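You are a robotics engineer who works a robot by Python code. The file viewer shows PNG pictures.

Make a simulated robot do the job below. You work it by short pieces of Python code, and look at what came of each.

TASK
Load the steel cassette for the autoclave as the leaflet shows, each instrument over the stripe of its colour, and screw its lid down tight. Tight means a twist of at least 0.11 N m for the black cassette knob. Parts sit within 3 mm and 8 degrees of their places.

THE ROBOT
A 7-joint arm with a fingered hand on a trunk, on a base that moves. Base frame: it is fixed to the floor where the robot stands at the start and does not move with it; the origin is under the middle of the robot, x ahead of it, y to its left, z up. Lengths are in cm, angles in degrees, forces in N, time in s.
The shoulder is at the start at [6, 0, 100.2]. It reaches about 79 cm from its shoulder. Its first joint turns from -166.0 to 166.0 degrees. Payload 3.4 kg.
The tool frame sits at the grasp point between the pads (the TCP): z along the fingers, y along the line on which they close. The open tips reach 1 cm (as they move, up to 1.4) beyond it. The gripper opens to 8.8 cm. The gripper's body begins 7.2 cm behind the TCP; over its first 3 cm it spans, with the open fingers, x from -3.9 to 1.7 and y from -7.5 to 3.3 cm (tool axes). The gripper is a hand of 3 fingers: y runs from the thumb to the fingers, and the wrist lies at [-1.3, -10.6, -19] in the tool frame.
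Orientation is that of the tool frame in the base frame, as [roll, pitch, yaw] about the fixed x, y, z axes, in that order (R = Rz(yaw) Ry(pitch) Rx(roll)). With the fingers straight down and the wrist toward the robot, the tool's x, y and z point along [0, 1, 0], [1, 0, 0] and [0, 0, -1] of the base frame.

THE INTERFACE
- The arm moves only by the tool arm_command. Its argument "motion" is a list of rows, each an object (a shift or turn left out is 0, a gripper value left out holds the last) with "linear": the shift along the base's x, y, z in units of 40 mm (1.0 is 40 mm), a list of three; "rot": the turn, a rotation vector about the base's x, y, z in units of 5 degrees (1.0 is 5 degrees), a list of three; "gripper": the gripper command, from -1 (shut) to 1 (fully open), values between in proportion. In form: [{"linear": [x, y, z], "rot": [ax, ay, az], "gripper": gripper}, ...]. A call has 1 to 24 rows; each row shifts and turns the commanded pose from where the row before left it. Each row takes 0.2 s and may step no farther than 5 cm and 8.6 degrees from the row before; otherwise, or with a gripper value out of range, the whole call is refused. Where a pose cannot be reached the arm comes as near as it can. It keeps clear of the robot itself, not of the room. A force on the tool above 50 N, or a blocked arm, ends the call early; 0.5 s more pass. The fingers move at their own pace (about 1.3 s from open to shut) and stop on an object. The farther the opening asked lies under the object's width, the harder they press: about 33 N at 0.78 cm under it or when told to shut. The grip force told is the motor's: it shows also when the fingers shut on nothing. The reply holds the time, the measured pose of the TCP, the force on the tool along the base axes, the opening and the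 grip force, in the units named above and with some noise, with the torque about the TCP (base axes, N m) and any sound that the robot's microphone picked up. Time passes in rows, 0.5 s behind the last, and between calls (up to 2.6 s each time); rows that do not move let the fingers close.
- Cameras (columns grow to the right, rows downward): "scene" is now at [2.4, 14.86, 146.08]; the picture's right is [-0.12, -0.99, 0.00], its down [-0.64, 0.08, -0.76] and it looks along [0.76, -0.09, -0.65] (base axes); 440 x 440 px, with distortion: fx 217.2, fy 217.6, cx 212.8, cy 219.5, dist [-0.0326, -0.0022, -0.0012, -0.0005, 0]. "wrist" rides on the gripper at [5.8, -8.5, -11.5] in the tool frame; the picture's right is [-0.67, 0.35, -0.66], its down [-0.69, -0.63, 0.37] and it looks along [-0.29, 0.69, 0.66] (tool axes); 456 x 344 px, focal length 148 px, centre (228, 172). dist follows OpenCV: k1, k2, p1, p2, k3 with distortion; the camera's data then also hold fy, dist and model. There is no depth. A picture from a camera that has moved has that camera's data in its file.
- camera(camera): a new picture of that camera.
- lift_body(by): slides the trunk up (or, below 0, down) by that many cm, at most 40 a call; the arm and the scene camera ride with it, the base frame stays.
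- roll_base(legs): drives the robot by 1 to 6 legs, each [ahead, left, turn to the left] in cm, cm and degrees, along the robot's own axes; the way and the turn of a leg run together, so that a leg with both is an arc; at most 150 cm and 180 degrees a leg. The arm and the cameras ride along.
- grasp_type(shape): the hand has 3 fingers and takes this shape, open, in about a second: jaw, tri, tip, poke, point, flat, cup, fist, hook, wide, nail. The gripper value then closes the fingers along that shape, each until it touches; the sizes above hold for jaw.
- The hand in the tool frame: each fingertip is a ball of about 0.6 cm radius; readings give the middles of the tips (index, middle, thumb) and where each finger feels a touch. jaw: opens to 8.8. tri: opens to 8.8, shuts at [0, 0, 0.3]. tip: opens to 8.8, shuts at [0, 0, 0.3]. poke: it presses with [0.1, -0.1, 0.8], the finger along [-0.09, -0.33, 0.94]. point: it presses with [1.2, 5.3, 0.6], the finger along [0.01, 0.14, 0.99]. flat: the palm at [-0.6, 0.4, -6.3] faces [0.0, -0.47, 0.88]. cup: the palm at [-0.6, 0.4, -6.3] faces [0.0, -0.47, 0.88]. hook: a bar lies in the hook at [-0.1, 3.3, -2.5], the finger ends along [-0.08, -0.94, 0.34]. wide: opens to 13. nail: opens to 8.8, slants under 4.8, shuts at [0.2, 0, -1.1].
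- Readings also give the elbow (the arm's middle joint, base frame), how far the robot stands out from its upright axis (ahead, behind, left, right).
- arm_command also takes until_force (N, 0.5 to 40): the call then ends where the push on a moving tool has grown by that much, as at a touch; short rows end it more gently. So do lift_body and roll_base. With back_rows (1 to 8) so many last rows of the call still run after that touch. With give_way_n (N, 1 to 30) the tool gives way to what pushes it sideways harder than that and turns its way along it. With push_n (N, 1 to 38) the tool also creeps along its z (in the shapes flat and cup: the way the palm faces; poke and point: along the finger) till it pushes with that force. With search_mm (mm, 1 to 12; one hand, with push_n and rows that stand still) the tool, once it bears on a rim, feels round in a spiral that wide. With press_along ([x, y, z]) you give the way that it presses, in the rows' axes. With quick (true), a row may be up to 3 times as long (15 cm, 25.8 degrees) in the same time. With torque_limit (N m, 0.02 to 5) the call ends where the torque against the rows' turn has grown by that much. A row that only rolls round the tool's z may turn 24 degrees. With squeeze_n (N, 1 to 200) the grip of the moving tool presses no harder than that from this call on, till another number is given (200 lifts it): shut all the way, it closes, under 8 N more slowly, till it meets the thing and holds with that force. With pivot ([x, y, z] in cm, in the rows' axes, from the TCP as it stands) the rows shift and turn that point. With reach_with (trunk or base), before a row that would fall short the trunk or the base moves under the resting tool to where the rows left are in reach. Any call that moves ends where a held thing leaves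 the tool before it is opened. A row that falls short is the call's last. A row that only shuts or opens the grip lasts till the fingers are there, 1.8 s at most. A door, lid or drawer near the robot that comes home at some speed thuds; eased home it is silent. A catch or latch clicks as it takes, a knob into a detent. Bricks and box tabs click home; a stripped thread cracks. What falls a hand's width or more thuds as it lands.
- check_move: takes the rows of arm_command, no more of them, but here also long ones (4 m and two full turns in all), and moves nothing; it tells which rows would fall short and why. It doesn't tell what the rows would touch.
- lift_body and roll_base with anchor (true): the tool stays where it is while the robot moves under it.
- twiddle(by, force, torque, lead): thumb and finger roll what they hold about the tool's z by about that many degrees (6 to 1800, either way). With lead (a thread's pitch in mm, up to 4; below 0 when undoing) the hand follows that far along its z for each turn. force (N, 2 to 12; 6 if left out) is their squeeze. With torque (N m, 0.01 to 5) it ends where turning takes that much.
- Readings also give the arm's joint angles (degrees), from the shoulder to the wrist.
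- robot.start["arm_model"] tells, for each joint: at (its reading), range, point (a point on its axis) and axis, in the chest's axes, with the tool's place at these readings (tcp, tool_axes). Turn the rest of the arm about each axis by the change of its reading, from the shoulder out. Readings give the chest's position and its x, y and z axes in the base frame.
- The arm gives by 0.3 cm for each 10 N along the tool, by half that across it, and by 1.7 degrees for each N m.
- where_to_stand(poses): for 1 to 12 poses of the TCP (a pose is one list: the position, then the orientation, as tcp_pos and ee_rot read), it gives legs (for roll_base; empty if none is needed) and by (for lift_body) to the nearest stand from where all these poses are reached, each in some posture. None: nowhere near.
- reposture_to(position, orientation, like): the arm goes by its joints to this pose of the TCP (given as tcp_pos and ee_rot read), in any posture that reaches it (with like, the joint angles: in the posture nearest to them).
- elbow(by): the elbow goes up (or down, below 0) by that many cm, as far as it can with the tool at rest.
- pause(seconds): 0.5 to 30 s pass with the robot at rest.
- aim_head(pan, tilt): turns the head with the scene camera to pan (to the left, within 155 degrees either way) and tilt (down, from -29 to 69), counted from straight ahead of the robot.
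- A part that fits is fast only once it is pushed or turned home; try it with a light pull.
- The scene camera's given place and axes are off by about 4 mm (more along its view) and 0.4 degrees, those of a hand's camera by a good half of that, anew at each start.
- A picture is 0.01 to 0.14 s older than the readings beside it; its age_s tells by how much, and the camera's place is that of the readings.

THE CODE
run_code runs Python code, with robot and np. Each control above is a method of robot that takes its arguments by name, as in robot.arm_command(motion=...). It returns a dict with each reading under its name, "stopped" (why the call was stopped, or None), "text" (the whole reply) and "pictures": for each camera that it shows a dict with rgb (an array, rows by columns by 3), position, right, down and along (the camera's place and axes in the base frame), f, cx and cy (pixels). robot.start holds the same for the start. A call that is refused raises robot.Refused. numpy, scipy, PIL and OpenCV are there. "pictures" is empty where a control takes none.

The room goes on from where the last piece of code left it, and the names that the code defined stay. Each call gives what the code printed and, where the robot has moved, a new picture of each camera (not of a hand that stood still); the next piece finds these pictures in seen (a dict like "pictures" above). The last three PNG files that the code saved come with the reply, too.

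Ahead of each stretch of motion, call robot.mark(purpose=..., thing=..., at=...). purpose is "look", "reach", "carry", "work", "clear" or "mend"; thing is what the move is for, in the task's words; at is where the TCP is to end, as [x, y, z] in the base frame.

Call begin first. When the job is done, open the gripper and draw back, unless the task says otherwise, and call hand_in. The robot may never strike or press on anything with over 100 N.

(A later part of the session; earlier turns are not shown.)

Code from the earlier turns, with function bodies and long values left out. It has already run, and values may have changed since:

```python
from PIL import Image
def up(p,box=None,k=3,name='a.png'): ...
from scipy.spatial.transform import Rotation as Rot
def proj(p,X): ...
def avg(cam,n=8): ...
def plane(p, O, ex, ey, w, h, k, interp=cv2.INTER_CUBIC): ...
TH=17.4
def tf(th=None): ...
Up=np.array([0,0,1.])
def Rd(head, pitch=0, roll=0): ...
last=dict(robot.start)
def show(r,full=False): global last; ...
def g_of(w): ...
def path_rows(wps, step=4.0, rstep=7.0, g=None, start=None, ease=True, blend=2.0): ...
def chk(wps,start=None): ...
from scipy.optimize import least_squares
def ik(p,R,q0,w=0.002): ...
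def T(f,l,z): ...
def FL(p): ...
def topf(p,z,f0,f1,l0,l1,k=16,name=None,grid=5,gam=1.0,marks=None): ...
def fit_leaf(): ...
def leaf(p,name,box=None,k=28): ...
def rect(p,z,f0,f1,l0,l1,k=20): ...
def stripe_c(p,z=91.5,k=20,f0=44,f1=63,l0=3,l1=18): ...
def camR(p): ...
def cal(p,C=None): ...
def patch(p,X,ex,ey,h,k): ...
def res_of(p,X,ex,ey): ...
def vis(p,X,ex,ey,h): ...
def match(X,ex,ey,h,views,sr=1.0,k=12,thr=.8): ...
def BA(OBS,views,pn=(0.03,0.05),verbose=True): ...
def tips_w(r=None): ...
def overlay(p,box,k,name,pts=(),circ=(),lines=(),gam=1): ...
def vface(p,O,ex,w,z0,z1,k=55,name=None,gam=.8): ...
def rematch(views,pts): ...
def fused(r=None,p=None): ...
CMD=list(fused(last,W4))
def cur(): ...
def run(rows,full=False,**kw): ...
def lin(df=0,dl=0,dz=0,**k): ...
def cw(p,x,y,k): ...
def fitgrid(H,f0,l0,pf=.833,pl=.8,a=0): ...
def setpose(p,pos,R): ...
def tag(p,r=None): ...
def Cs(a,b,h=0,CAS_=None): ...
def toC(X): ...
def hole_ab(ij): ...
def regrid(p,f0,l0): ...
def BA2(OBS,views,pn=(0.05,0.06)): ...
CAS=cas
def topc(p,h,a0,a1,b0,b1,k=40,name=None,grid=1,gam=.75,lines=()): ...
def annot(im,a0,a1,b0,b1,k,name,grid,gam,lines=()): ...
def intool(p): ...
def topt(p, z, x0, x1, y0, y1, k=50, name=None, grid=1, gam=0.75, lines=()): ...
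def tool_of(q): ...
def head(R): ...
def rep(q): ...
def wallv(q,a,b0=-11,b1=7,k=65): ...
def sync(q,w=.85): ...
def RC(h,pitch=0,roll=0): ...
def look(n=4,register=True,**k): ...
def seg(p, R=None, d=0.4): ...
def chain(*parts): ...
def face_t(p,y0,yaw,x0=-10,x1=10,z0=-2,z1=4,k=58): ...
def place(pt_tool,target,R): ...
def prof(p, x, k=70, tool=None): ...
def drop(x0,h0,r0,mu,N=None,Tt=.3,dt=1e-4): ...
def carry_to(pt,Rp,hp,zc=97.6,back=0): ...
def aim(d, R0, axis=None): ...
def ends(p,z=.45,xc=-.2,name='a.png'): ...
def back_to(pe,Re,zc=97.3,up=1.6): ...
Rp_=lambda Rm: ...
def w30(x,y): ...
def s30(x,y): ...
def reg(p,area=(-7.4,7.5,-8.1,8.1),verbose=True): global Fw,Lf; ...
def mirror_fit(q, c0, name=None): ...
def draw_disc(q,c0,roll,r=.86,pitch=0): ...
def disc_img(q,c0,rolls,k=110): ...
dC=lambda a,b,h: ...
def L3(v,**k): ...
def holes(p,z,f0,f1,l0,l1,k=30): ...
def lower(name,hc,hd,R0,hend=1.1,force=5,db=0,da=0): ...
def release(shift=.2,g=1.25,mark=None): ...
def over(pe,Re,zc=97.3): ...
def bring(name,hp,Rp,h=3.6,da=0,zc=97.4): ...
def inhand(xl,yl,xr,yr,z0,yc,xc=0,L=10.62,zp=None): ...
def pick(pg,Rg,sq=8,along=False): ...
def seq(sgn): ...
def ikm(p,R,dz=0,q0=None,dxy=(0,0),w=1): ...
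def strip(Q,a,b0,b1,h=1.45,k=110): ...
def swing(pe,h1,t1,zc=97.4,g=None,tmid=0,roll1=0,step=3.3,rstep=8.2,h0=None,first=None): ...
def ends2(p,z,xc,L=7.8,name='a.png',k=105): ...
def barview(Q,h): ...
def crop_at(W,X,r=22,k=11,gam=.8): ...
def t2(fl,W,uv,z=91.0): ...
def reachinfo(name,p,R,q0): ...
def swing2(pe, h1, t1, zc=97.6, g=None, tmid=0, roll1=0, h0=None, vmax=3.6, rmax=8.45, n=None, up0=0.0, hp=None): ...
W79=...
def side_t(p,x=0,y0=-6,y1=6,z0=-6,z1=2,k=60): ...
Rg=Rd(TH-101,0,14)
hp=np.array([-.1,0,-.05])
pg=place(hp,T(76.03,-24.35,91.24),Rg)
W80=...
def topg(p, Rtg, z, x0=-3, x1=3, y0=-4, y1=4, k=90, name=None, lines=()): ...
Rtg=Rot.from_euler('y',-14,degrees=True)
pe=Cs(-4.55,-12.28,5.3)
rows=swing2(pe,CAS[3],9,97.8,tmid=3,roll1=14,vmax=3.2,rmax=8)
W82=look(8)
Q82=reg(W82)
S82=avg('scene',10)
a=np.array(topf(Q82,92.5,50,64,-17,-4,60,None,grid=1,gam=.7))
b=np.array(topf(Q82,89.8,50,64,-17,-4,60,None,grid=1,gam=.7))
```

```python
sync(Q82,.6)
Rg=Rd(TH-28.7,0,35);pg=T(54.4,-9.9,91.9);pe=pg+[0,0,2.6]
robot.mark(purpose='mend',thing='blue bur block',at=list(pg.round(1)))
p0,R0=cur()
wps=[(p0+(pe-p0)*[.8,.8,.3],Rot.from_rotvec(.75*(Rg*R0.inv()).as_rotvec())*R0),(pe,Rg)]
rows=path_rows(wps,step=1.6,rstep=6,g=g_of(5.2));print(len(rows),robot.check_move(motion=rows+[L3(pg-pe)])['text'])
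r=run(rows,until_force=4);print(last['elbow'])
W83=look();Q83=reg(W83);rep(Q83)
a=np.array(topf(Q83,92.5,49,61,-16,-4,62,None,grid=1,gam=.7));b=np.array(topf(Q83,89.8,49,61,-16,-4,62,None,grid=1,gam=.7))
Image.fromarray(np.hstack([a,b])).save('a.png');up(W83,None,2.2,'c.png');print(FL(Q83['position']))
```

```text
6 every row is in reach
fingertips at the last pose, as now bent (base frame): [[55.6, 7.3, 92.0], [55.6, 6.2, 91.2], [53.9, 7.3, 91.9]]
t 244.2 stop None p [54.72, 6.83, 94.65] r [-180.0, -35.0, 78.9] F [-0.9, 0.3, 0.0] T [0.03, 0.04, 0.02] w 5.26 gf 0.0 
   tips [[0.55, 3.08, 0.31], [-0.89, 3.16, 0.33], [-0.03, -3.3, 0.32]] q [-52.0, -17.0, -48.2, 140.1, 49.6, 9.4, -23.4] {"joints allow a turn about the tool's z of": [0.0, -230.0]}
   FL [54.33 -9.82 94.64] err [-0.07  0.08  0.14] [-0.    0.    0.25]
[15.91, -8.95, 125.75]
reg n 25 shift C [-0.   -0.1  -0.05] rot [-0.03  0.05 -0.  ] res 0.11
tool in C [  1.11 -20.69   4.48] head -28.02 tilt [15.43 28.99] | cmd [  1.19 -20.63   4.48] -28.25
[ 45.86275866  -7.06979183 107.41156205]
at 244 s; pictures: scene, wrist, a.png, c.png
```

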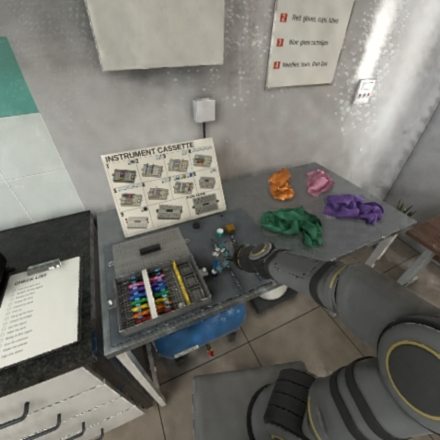

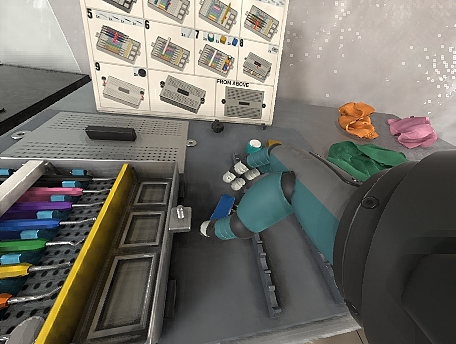

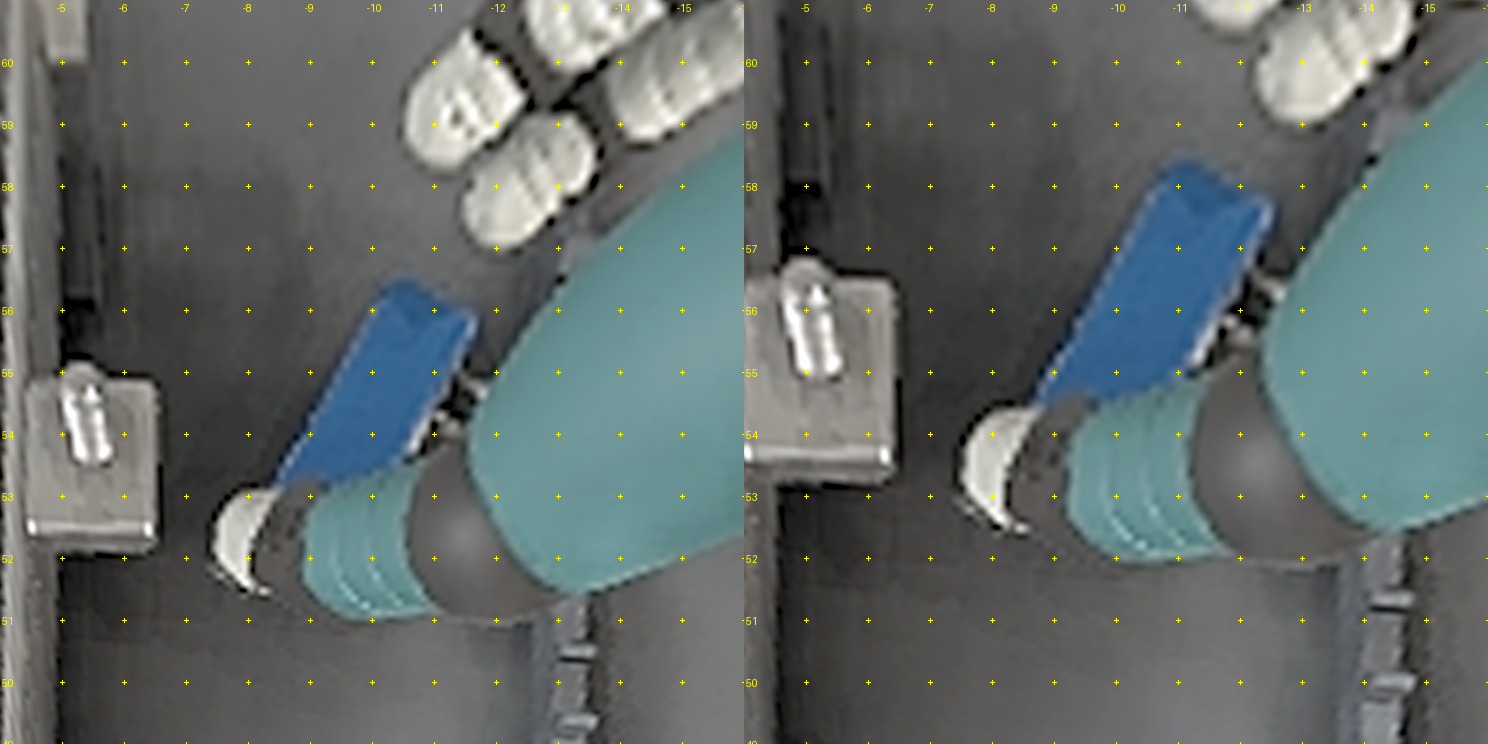

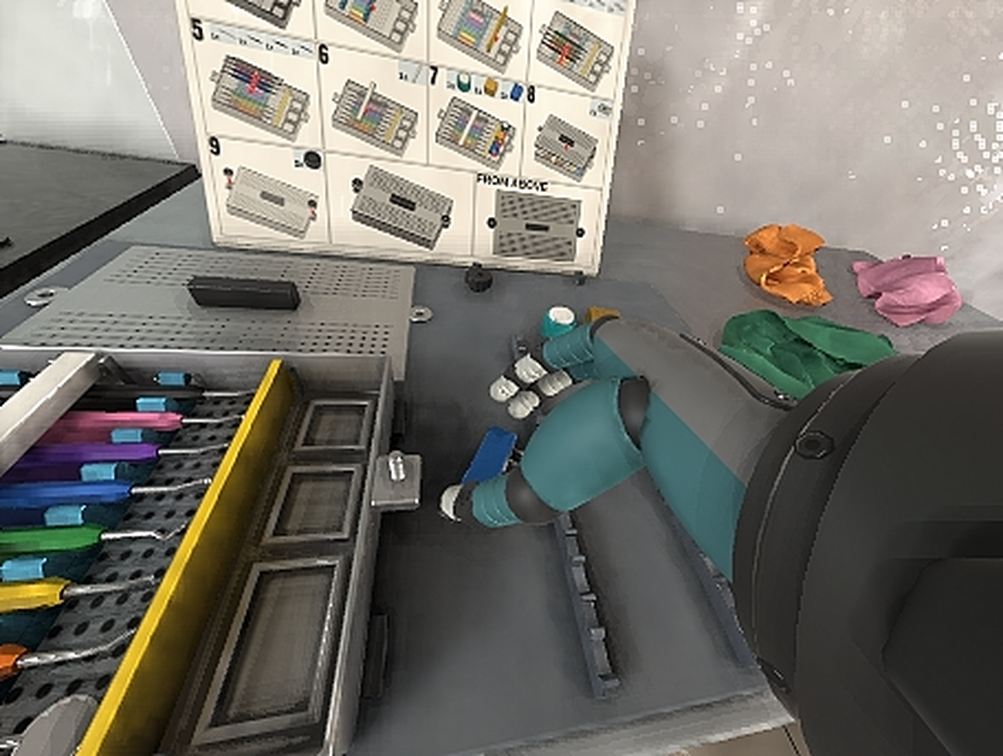

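```python
sync(Q83,.6)
pg=T(54.4,-9.97,91.85)
r=run(chain((pg,Rg,.5)),until_force=3)
if not r['stopped']:
    r=run([dict(gripper=-1)],squeeze_n=8)
W84=look();Q84=reg(W84);rep(Q84);up(W84,(160,130,300,260),7,'c.png');topf(Q84,92.5,49,61,-16,-4,62,'a.png',grid=1,gam=.7);print(FL(tips_w()[0]),FL(tips_w()[1]),FL(tips_w()[2]))
```

```text
t 245.9 stop None p [54.89, 6.92, 91.92] r [-179.9, -35.1, 79.0] F [-1.0, 0.5, -0.3] T [-0.02, 0.0, 0.01] w 5.26 gf 0.1 
   tips [[0.55, 3.08, 0.31], [-0.89, 3.16, 0.33], [-0.03, -3.3, 0.32]] q [-76.5, -22.3, -71.8, 141.8, 54.7, 0.6, -34.3] {"joints allow a turn about the tool's z of": [0.0, -230.0]}
   FL [54.46 -9.81 91.86] err [0.06 0.16 0.01] [0.08 0.04 0.35]
t 247.2 stop None p [54.9, 6.9, 91.92] r [180.0, -35.0, 78.9] F [0.1, 0.0, -0.7] T [0.01, 0.04, -0.01] w 3.92 gf 6.8 
   tips [[0.63, 2.39, 0.29], [-0.89, 2.41, 0.27], [0.03, -2.76, 0.24]] q [-76.4, -22.3, -71.8, 141.8, 54.7, 0.6, -34.2] {'mean force': [0.19, -0.48, -0.03], 'touch': [[0.48, 2.09, 0.22], [-0.99, 2.12, 0.31], [0.01, -2.33, 0.21]], "joints allow a turn about the tool's z of": [0.0, -230.0]}
   FL [54.47 -9.85 91.86] err [0.05 0.08 0.01] [0.05 0.03 0.19]
reg n 21 shift C [-0.01 -0.09 -0.13] rot [-0.01  0.   -0.07] res 0.15
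tool in C [  1.26 -20.71   1.65] head -28.0 tilt [15.41 29.01] | cmd [  1.24 -20.66   1.8 ] -28.25
[ 56.87716295 -10.37378327  92.04379906] [ 56.29514988 -11.48763277  91.18834592] [52.10305112 -8.37355    91.7406108 ]
at 247 s; pictures: scene, wrist, c.png, a.png
```

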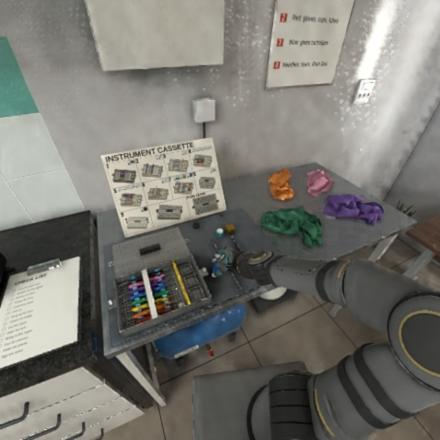

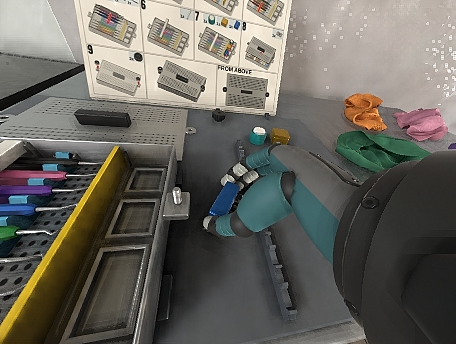

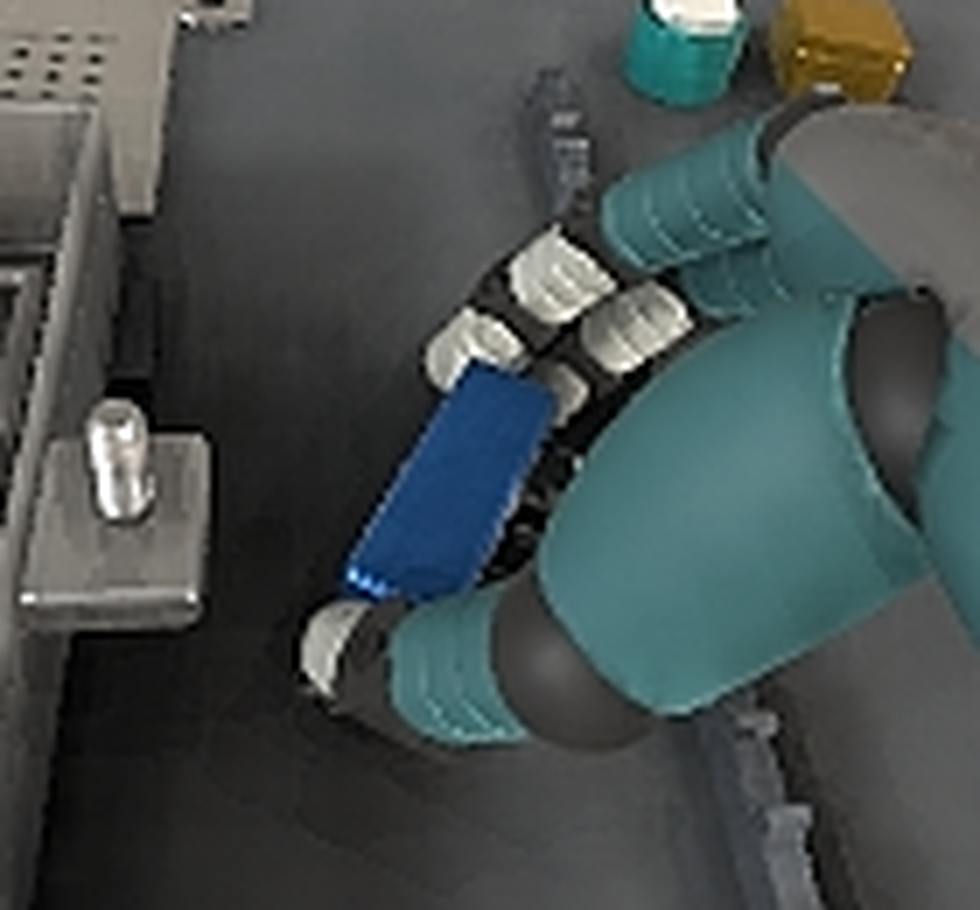

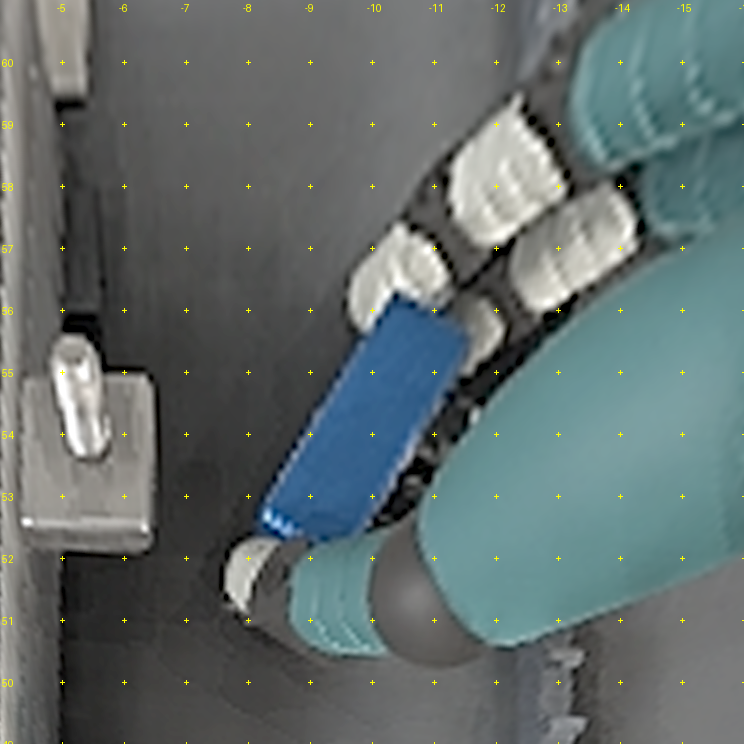

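```python
p0,R0=cur();f0,l0,z0=FL(p0)
pe=T(57,-17.3,91.15)
wps=[(T(f0,l0,z0+1.2),R0),(T(f0+.3,l0-1,z0+2.4),Rd(TH-25,0,27)),(T(55.8,-14,94.3),Rd(TH-12,0,0)),(T(56.8,-16.8,93.8),Rd(TH-2,0,-27)),(T(57,-17.3,92.6),Rd(TH,0,-33))]
rows=path_rows(wps,step=1.6,rstep=7);rows2=path_rows([(pe,None)],step=.25,ease=False,start=wps[-1])
print(len(rows),len(rows2));t=robot.check_move(motion=rows+rows2)['text'];print(t)
if t.startswith('every'):
    robot.mark(purpose='mend',thing='blue bur block',at=list(pe.round(1)))
    r=run(rows)
    if not r['stopped']: r=run(rows2,until_force=2.5)
    print(last['elbow'])
    W85=look();up(W85,None,2.2,'c.png');topf(cal(W85),91.2,51,63,-24,-12,62,'a.png',grid=1,gam=.7)
```

```text
13 6
every row is in reach
fingertips at the last pose, as now bent (base frame): [[61.7, 1.6, 90.6], [62.2, 0.4, 91.5], [57.0, -0.4, 91.0]]
t 250.3 stop None p [59.54, 0.66, 92.55] r [179.9, 33.1, 107.5] F [-0.5, 1.0, -0.8] T [0.01, -0.01, -0.02] w 3.35 gf 8.1 
   tips [[0.51, 1.91, 0.33], [-0.99, 2.58, 0.47], [-0.02, -2.44, 0.28]] q [-22.7, 1.9, -5.3, 127.1, -72.0, 27.1, 48.6] {'touch': [[0.11, 2.24, -0.72], [-0.92, 2.21, 0.38], [-0.11, -2.12, 0.33]], "joints allow a turn about the tool's z of": [200.0, 0.0]}
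   FL [ 57.04 -17.2   92.58] err [ 0.04  0.1  -0.02] [-0.1  -0.07  0.11]
t 252.2 stop stopped in row 6: the force on the tool changed by as much as was asked; the commanded pose now lies on the row's line, as far along as the tool got p [59.67, 0.56, 91.54] r [-180.0, 33.2, 107.5] F [-0.1, 0.8, 0.0] T [0.0, 0.0, -0.03] w 3.39 gf 8.4 
   tips [[0.51, 1.91, 0.33], [-0.99, 2.58, 0.47], [-0.15, -2.54, 0.31]] q [-22.7, 3.5, -5.5, 127.6, -75.9, 26.2, 52.9] {'touch': [[0.2, 2.35, -0.75], [-0.96, 2.34, 0.33], [-0.21, -2.19, 0.22]], "joints allow a turn about the tool's z of": [200.0, 0.0], 'stopped in row 6': "the force on the tool changed by as much as was asked; the commanded pose now lies on the row's line, as far along as the tool got"}
   FL [ 57.14 -17.3   91.54] err [ 0.13 -0.02  0.39] [-0.15 -0.04  0.13]
[22.17, -1.52, 125.85]
at 252 s; pictures: scene, wrist, c.png, a.png
```

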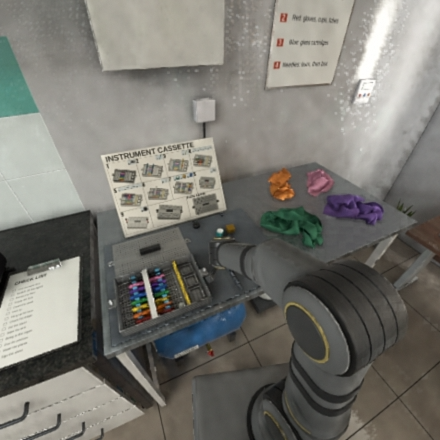

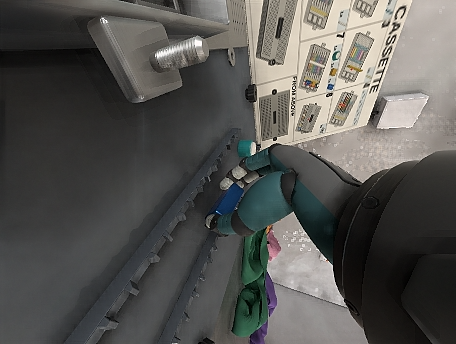

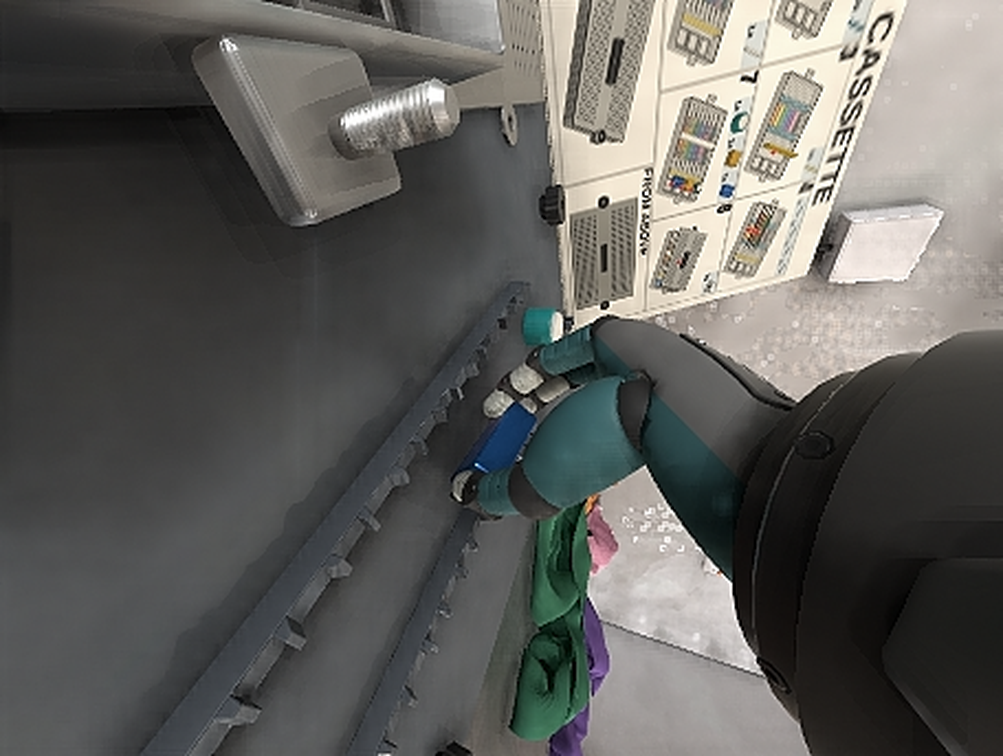

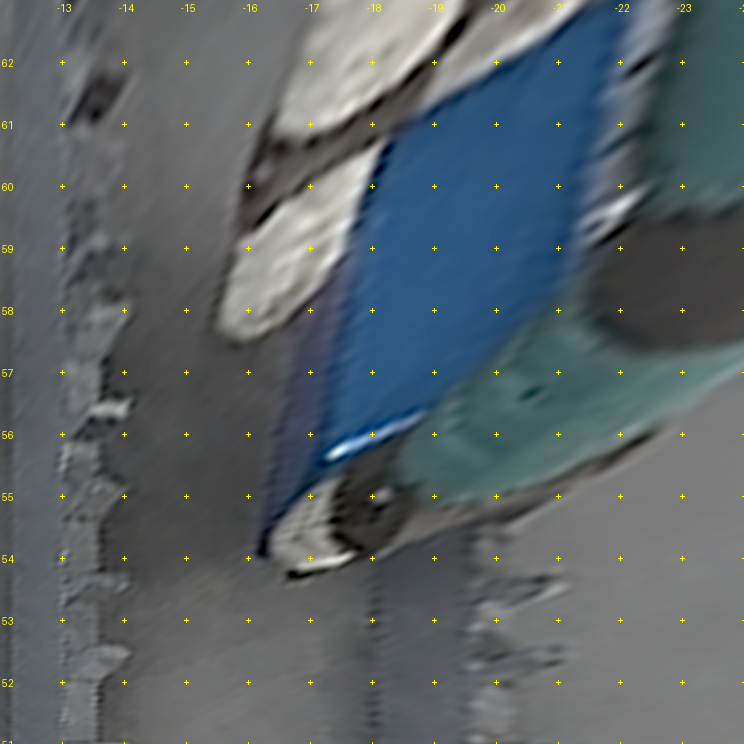

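```python
W85=look(8)
Image.fromarray(np.hstack([crop_at(W85,cur()[0],32,12,.6),crop_at(W84,W84['tcp'][0],32,12,.6)])).save('a.png')
S85=avg('scene',10);Image.fromarray(crop_at(S85,cur()[0],25,16,.7)).save('b.png');print(FL(W85['position']))
```

```text
[48.53701956 -6.01608803 97.85507882]
at 252 s; pictures: a.png, b.png
```

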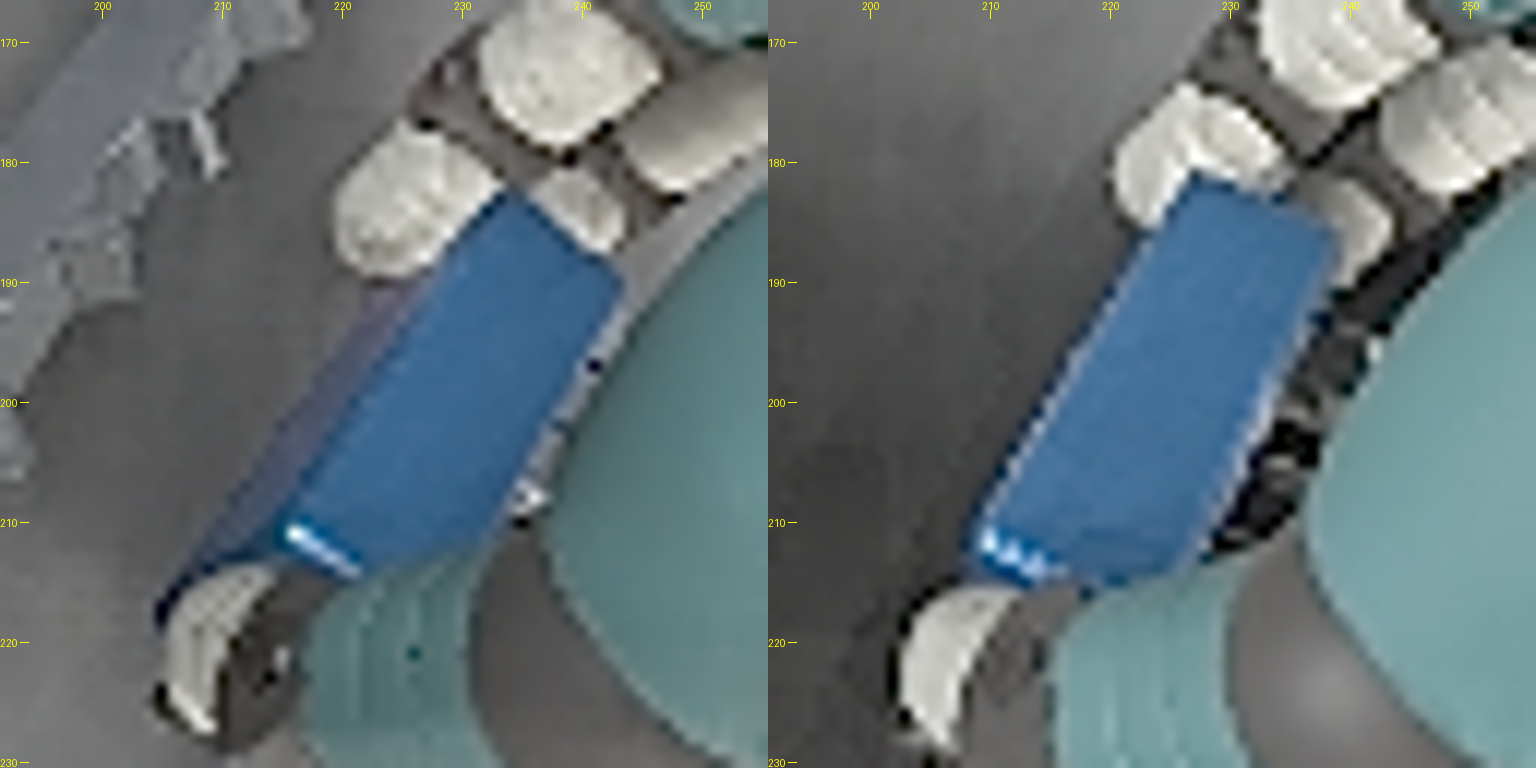

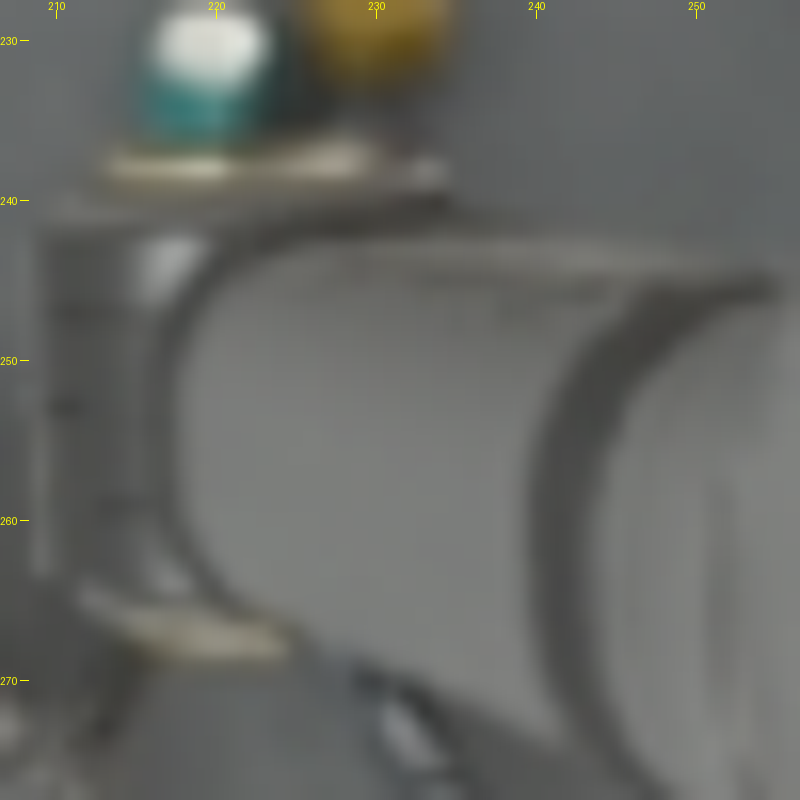

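```python
c85=cal(W85)
# block frame: x = across its width (up when it lay on its side), y = length, z = toward burs
Lb,Wb,Hb=4.3,2.66,1.38
pts=np.array([[Wb/2,-Lb/2,-Hb/2],[Wb/2,Lb/2,-Hb/2],[Wb/2,Lb/2,Hb/2],[-Wb/2,-Lb/2,-Hb/2]])
uv=np.array([[214.3,211.2],[234,181.7],[243.8,189.8],[203.8,217.8]])
Rt=W85['tcp'][1];Pt=W85['tcp'][0]
th=Pt+Rt.apply([-.2,-2.17,.25]);mi=Pt+Rt.apply([-.95,2.25,.35])
def pose(x):return T(*x[:3]),Rot.from_euler('z',TH+x[3],degrees=True)*Rot.from_matrix(np.array([[0,1,0],[1,0,0],[0,0,1.]]).T*np.array([1,1,1])) if False else None
def corners(x,P):
    F,L=tf(TH+x[3]);c,s=np.cos(np.radians(x[4])),np.sin(np.radians(x[4]))
    ex=L*c+Up*s;ez=-L*s+Up*c;ey=F
    Rr=Rot.from_rotvec(L*np.radians(x[5]));ex,ey,ez=Rr.apply(ex),Rr.apply(ey),Rr.apply(ez)
    return T(*x[:3])+P[:,:1]*ex+P[:,1:2]*ey+P[:,2:]*ez,(ex,ey,ez)
def f(x):
    X,(ex,ey,ez)=corners(x,pts);C=T(*x[:3])
    return np.concatenate([(proj(c85,X)-uv).ravel()/.5,[((th-C)@ey+Lb/2)/.1,((mi-C)@ey-Lb/2)/.1,x[5]/10]])
s=least_squares(f,[57,-18,91.2,0,22,0]);print(s.x.round(2),s.fun.round(1))
allc=np.array([[a*Wb/2,b*Lb/2,c*Hb/2] for a in(1,-1) for b in(1,-1) for c in(1,-1)])
print(np.array([FL(q) for q in corners(s.x,allc)[0]]).round(2))
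X,(ex,ey,ez)=corners(s.x,pts);C=T(*s.x[:3]);print([(np.array([ex,ey,ez])@(q-C)).round(2) for q in (th,mi)])
```

```text
[ 57.27 -18.14  91.31  -2.14  45.2   -6.88] [-0.1  0.   0.8 -0.2 -0.5 -0.2 -0.2  0.4 -1.   0.5 -0.7]
[[ 59.24 -17.77  92.98]
 [ 59.4  -16.79  92.02]
 [ 54.98 -17.61  92.47]
 [ 55.13 -16.63  91.5 ]
 [ 59.4  -19.65  91.11]
 [ 59.55 -18.67  90.14]
 [ 55.13 -19.49  90.59]
 [ 55.29 -18.51  89.63]]
[array([ 0.6 , -2.25, -0.02]), array([0.09, 2.2 , 0.19])]
at 252 s; pictures: none, as the robot has not moved
```

```python
p0,R0=cur()
pe=T(57.25,-17.25,92.3);Rg=Rd(TH,0,0)
robot.mark(purpose='mend',thing='blue bur block',at=list(pe.round(1)))
rows=[L3([0,0,0],gripper=g_of(5.8)),L3([0,0,.05]),L3([0,0,.1])]+path_rows([(pe,Rg)],step=1,rstep=7.5,start=(p0+[0,0,.15],R0))
print(robot.check_move(motion=rows)['text'])
r=run(rows)
W86=look();Q86=reg(W86);up(W86,None,2.2,'c.png');topf(cal(W86),91.2,51,63,-24,-12,62,'a.png',grid=1,gam=.7)
```

```text
every row is in reach
fingertips at the last pose, as now bent (base frame): [[61.3, 1.7, 92.0], [62.4, 0.5, 91.9], [57.3, -0.2, 92.0]]
t 255.6 stop None p [59.71, 0.62, 92.41] r [-179.9, 0.1, 107.3] F [0.4, 0.0, -0.8] T [-0.03, 0.0, 0.04] w 5.82 gf 0.0 
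   tips [[0.43, 3.53, 0.27], [-0.95, 3.65, 0.43], [-0.02, -3.57, 0.33]] q [-5.3, 3.3, -6.8, 121.0, 30.6, 23.0, -43.6] {"joints allow a turn about the tool's z of": [0.0, -170.0]}
   FL [ 57.21 -17.23  92.37] err [-0.04  0.02  0.07] [-0.09  0.01 -0.08]
reg: few holes 0
at 256 s; pictures: scene, wrist, c.png, a.png
```

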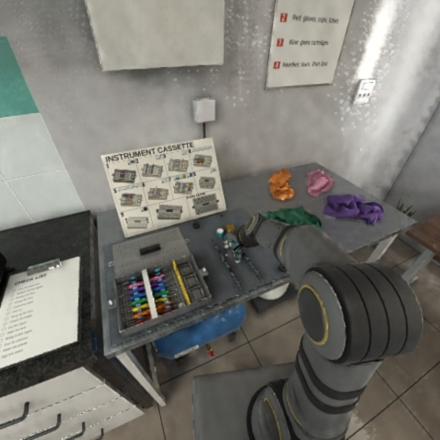

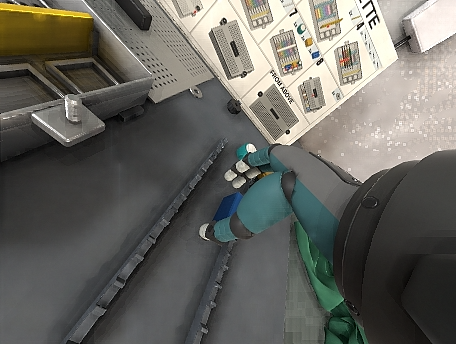

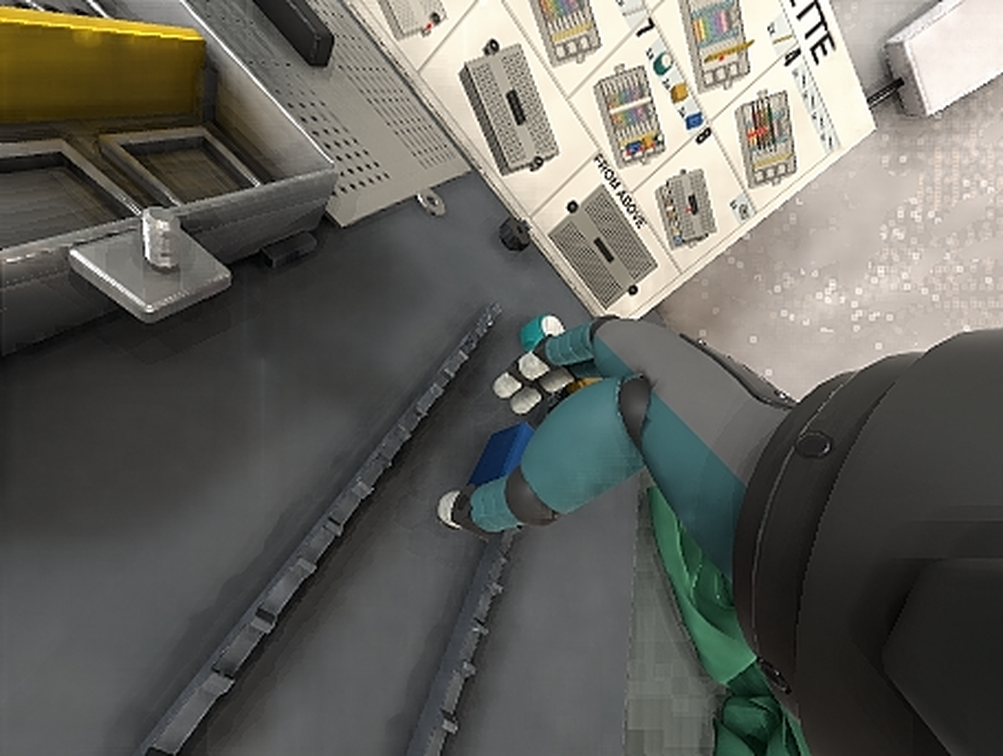

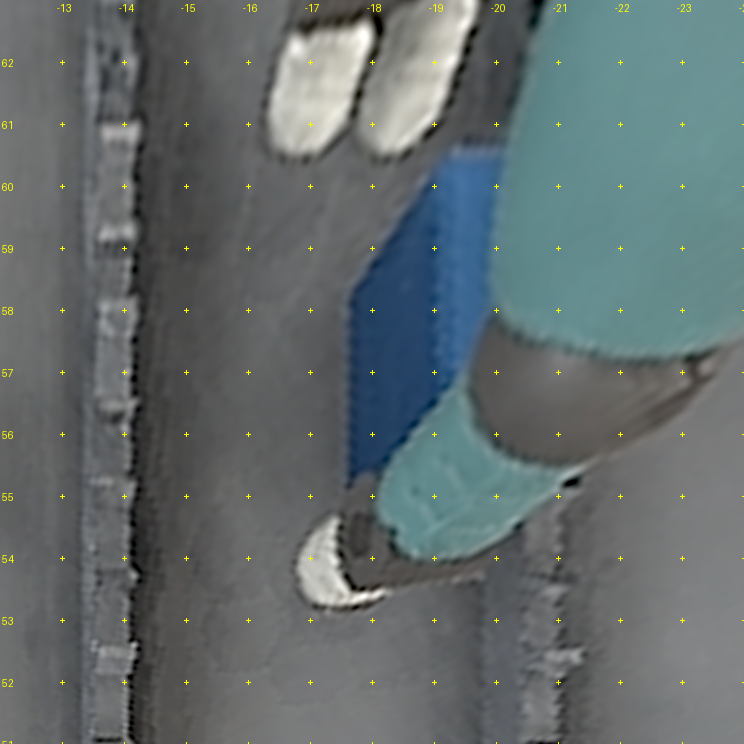

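```python
Rg=Rd(TH,0,40);pe=T(57.2,-19.1,94.4)
robot.mark(purpose='mend',thing='blue bur block',at=list(T(57.2,-19.1,92).round(1)))
p0,R0=cur()
rows=path_rows([(T(57.2,-17.8,93.6),Rd(TH,0,12)),(pe,Rg)],step=1.2,rstep=8)
t=robot.check_move(motion=rows+[lin(dz=-2.4)])['text'];print(t)
if t.startswith('every'):
    r=run(rows)
    r=show(robot.grasp_type(shape='tip'),True)
    W87=look();up(W87,None,2.2,'c.png')
    a=np.array(topf(cal(W87),92.5,51,63,-24,-12,62,None,grid=1,gam=.7));Image.fromarray(np.hstack([a,np.array(Image.fromarray(side_t(W87,0.05)).resize((744,496)).crop((0,0,744,744)))])).save('a.png');print(FL(W87['position']))
```

```text
every row is in reach
fingertips at the last pose, as now bent (base frame): [[63.3, 0.5, 92.1], [63.7, -0.4, 91.1], [56.7, -2.0, 91.7]]
t 257.5 stop None p [60.16, -1.09, 94.38] r [179.7, -40.1, 107.6] F [-0.3, -0.1, -0.2] T [-0.01, 0.02, 0.01] w 5.82 gf 0.1 
   tips [[0.43, 3.53, 0.27], [-0.95, 3.65, 0.43], [-0.02, -3.57, 0.33]] q [12.3, 19.8, -10.0, 106.4, 65.7, 63.4, -62.0] {"joints allow a turn about the tool's z of": [140.0, -100.0]}
   FL [ 57.14 -19.08  94.4 ] err [-0.06  0.02  0.  ] [ 0.11 -0.25 -0.07]
t: 258.4
tcp_pos: [60.15, -1.08, 94.37]
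ee_rot: [179.7, -40.1, 107.6]
wrist_force: [-1.2, 0.0, 0.1]
torque: [0.0, 0.0, -0.03]
width: 8.0
gripper_force: 0.0
shape: tip
fingertips: [[-0.07, 4.8, 0.18], [-0.79, -0.26, -3.66], [0.02, -5.03, 0.14]]
joint angles: [12.3, 19.8, -10.0, 106.4, 65.7, 63.4, -62.1]
elbow: [29.14, -5.97, 123.7]
trunk travel left (down, up): [-47.5, 11.5]
robot x, y, heading: [11.8, -3.1, 0.0]
stands out: [54.0, 26.6, 26.6, 26.6]
chest position: [11.47, -2.84, 100.13]
chest axes: [[1.0, 0.0, 0.0002], [0.0, 1.0, -0.0004], [-0.0002, 0.0004, 1.0]]
head pan, tilt: [-6.7, 40.4]
[ 48.47908897 -21.85558665 107.02813298]
at 260 s; pictures: scene, wrist, c.png, a.png
```

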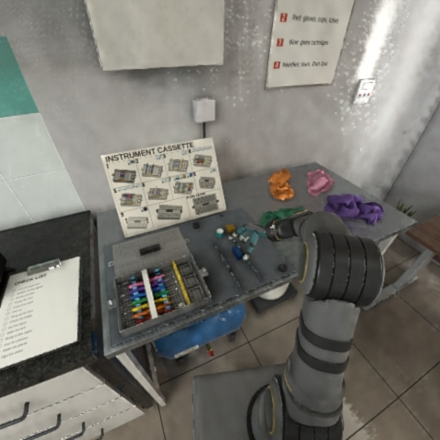

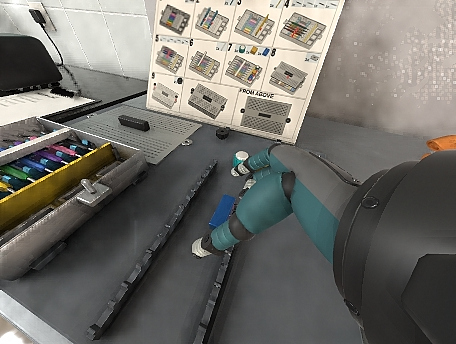

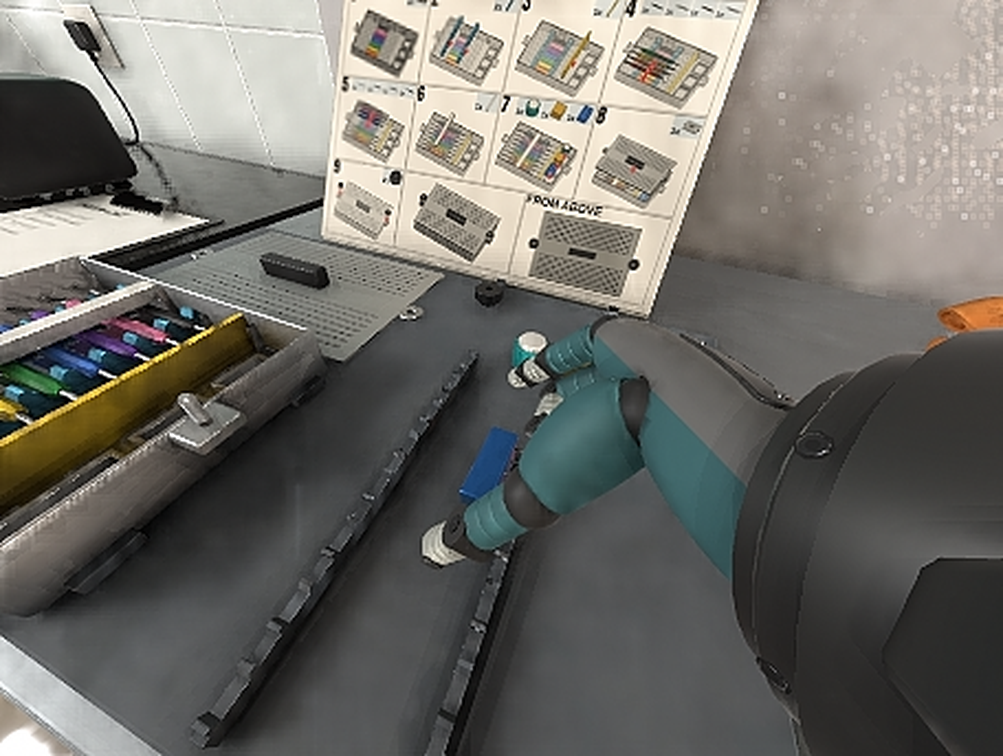

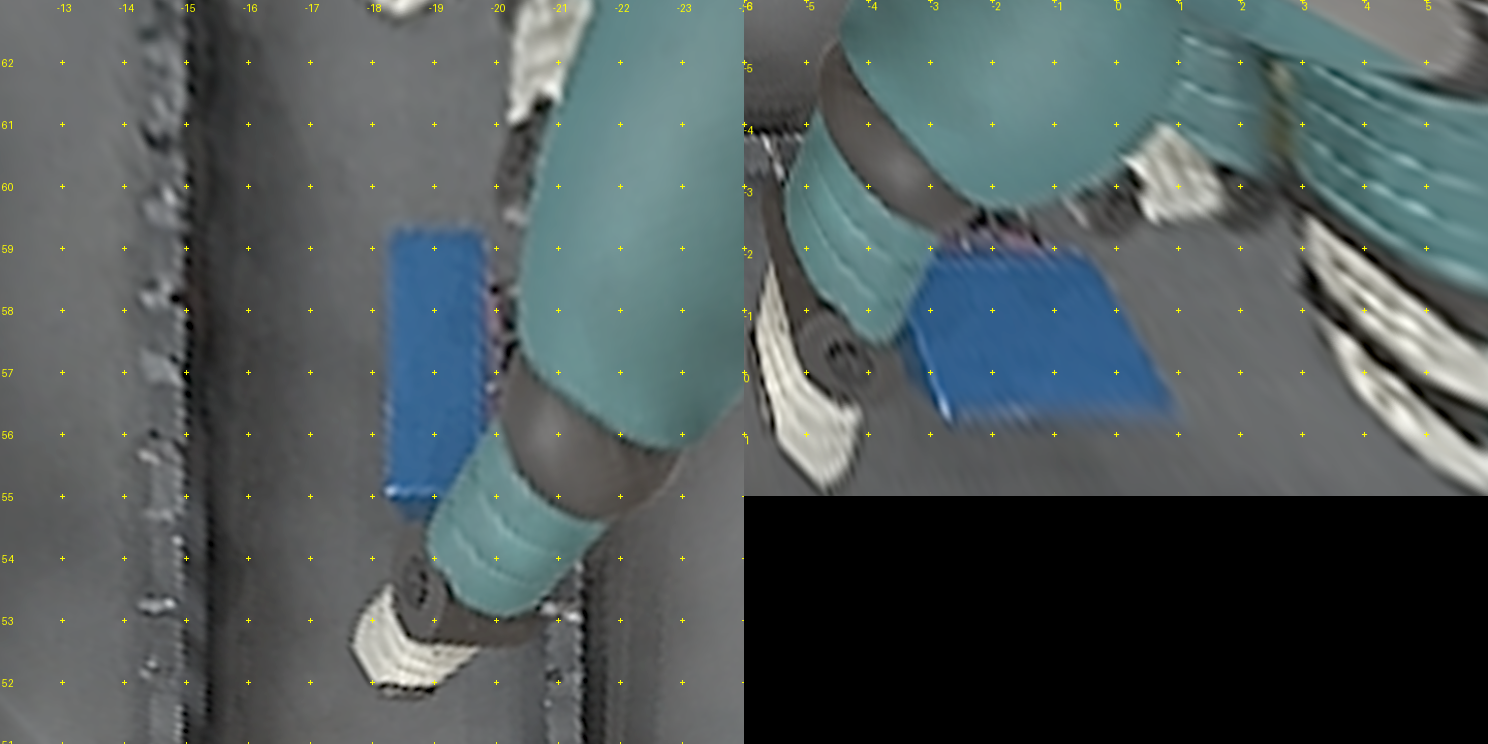

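```python
CMD[0]=CMD[0]+.5*(W87['tcp'][0]-CMD[0])
Rg=Rd(TH,0,40);PN=T(57.17,-19.02,91.83);pg=place([0,0,.22],PN,Rg)
rows=chain((pg,Rg,.6));rows[0]['gripper']=g_of(5.4)
r=run(rows,until_force=3)
if not r['stopped']:
    r=run([dict(gripper=-1)],squeeze_n=7)
W88=look();up(W88,(160,130,300,260),7,'c.png');topf(cal(W88),92.5,51,63,-24,-12,62,'a.png',grid=1,gam=.7);print([FL(q).round(2) for q in tips_w()])
```

```text
t 263.1 stop None p [60.3, -1.14, 91.84] r [179.7, -40.1, 107.6] F [-0.7, 0.0, 0.1] T [0.02, -0.01, -0.01] w 5.13 gf 0.1 
   tips [[-0.03, 3.4, 0.33], [-0.72, -0.27, -3.94], [-0.04, -3.42, 0.15]] q [12.9, 23.0, -9.3, 107.3, 67.9, 61.9, -66.2] {"joints allow a turn about the tool's z of": [150.0, -100.0]}
   FL [ 57.23 -19.12  91.83] err [ 0.06  0.04 -0.17] [ 0.15 -0.23  0.01]
t 264.6 stop None p [60.32, -1.15, 91.87] r [179.7, -40.1, 107.6] F [-0.7, 0.6, 0.2] T [0.01, -0.02, -0.02] w 3.92 gf 7.4 
   tips [[0.0, 2.48, 0.34], [-0.73, -0.3, -4.48], [-0.02, -2.7, 0.28]] q [12.9, 23.0, -9.3, 107.3, 67.9, 61.8, -66.2] {'mean force': [0.24, 0.18, 0.15], 'touch': [[0.03, 2.19, 0.28], None, [-0.02, -2.14, 0.29]], "joints allow a turn about the tool's z of": [150.0, -100.0]}
   FL [ 57.25 -19.15  91.84] err [ 0.06  0.01 -0.12] [ 0.11 -0.22 -0.03]
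[array([ 59.7 , -18.92,  91.62]), array([ 56.9 , -22.58,  94.83]), array([ 54.52, -18.97,  91.63])]
at 265 s; pictures: scene, wrist, c.png, a.png
```

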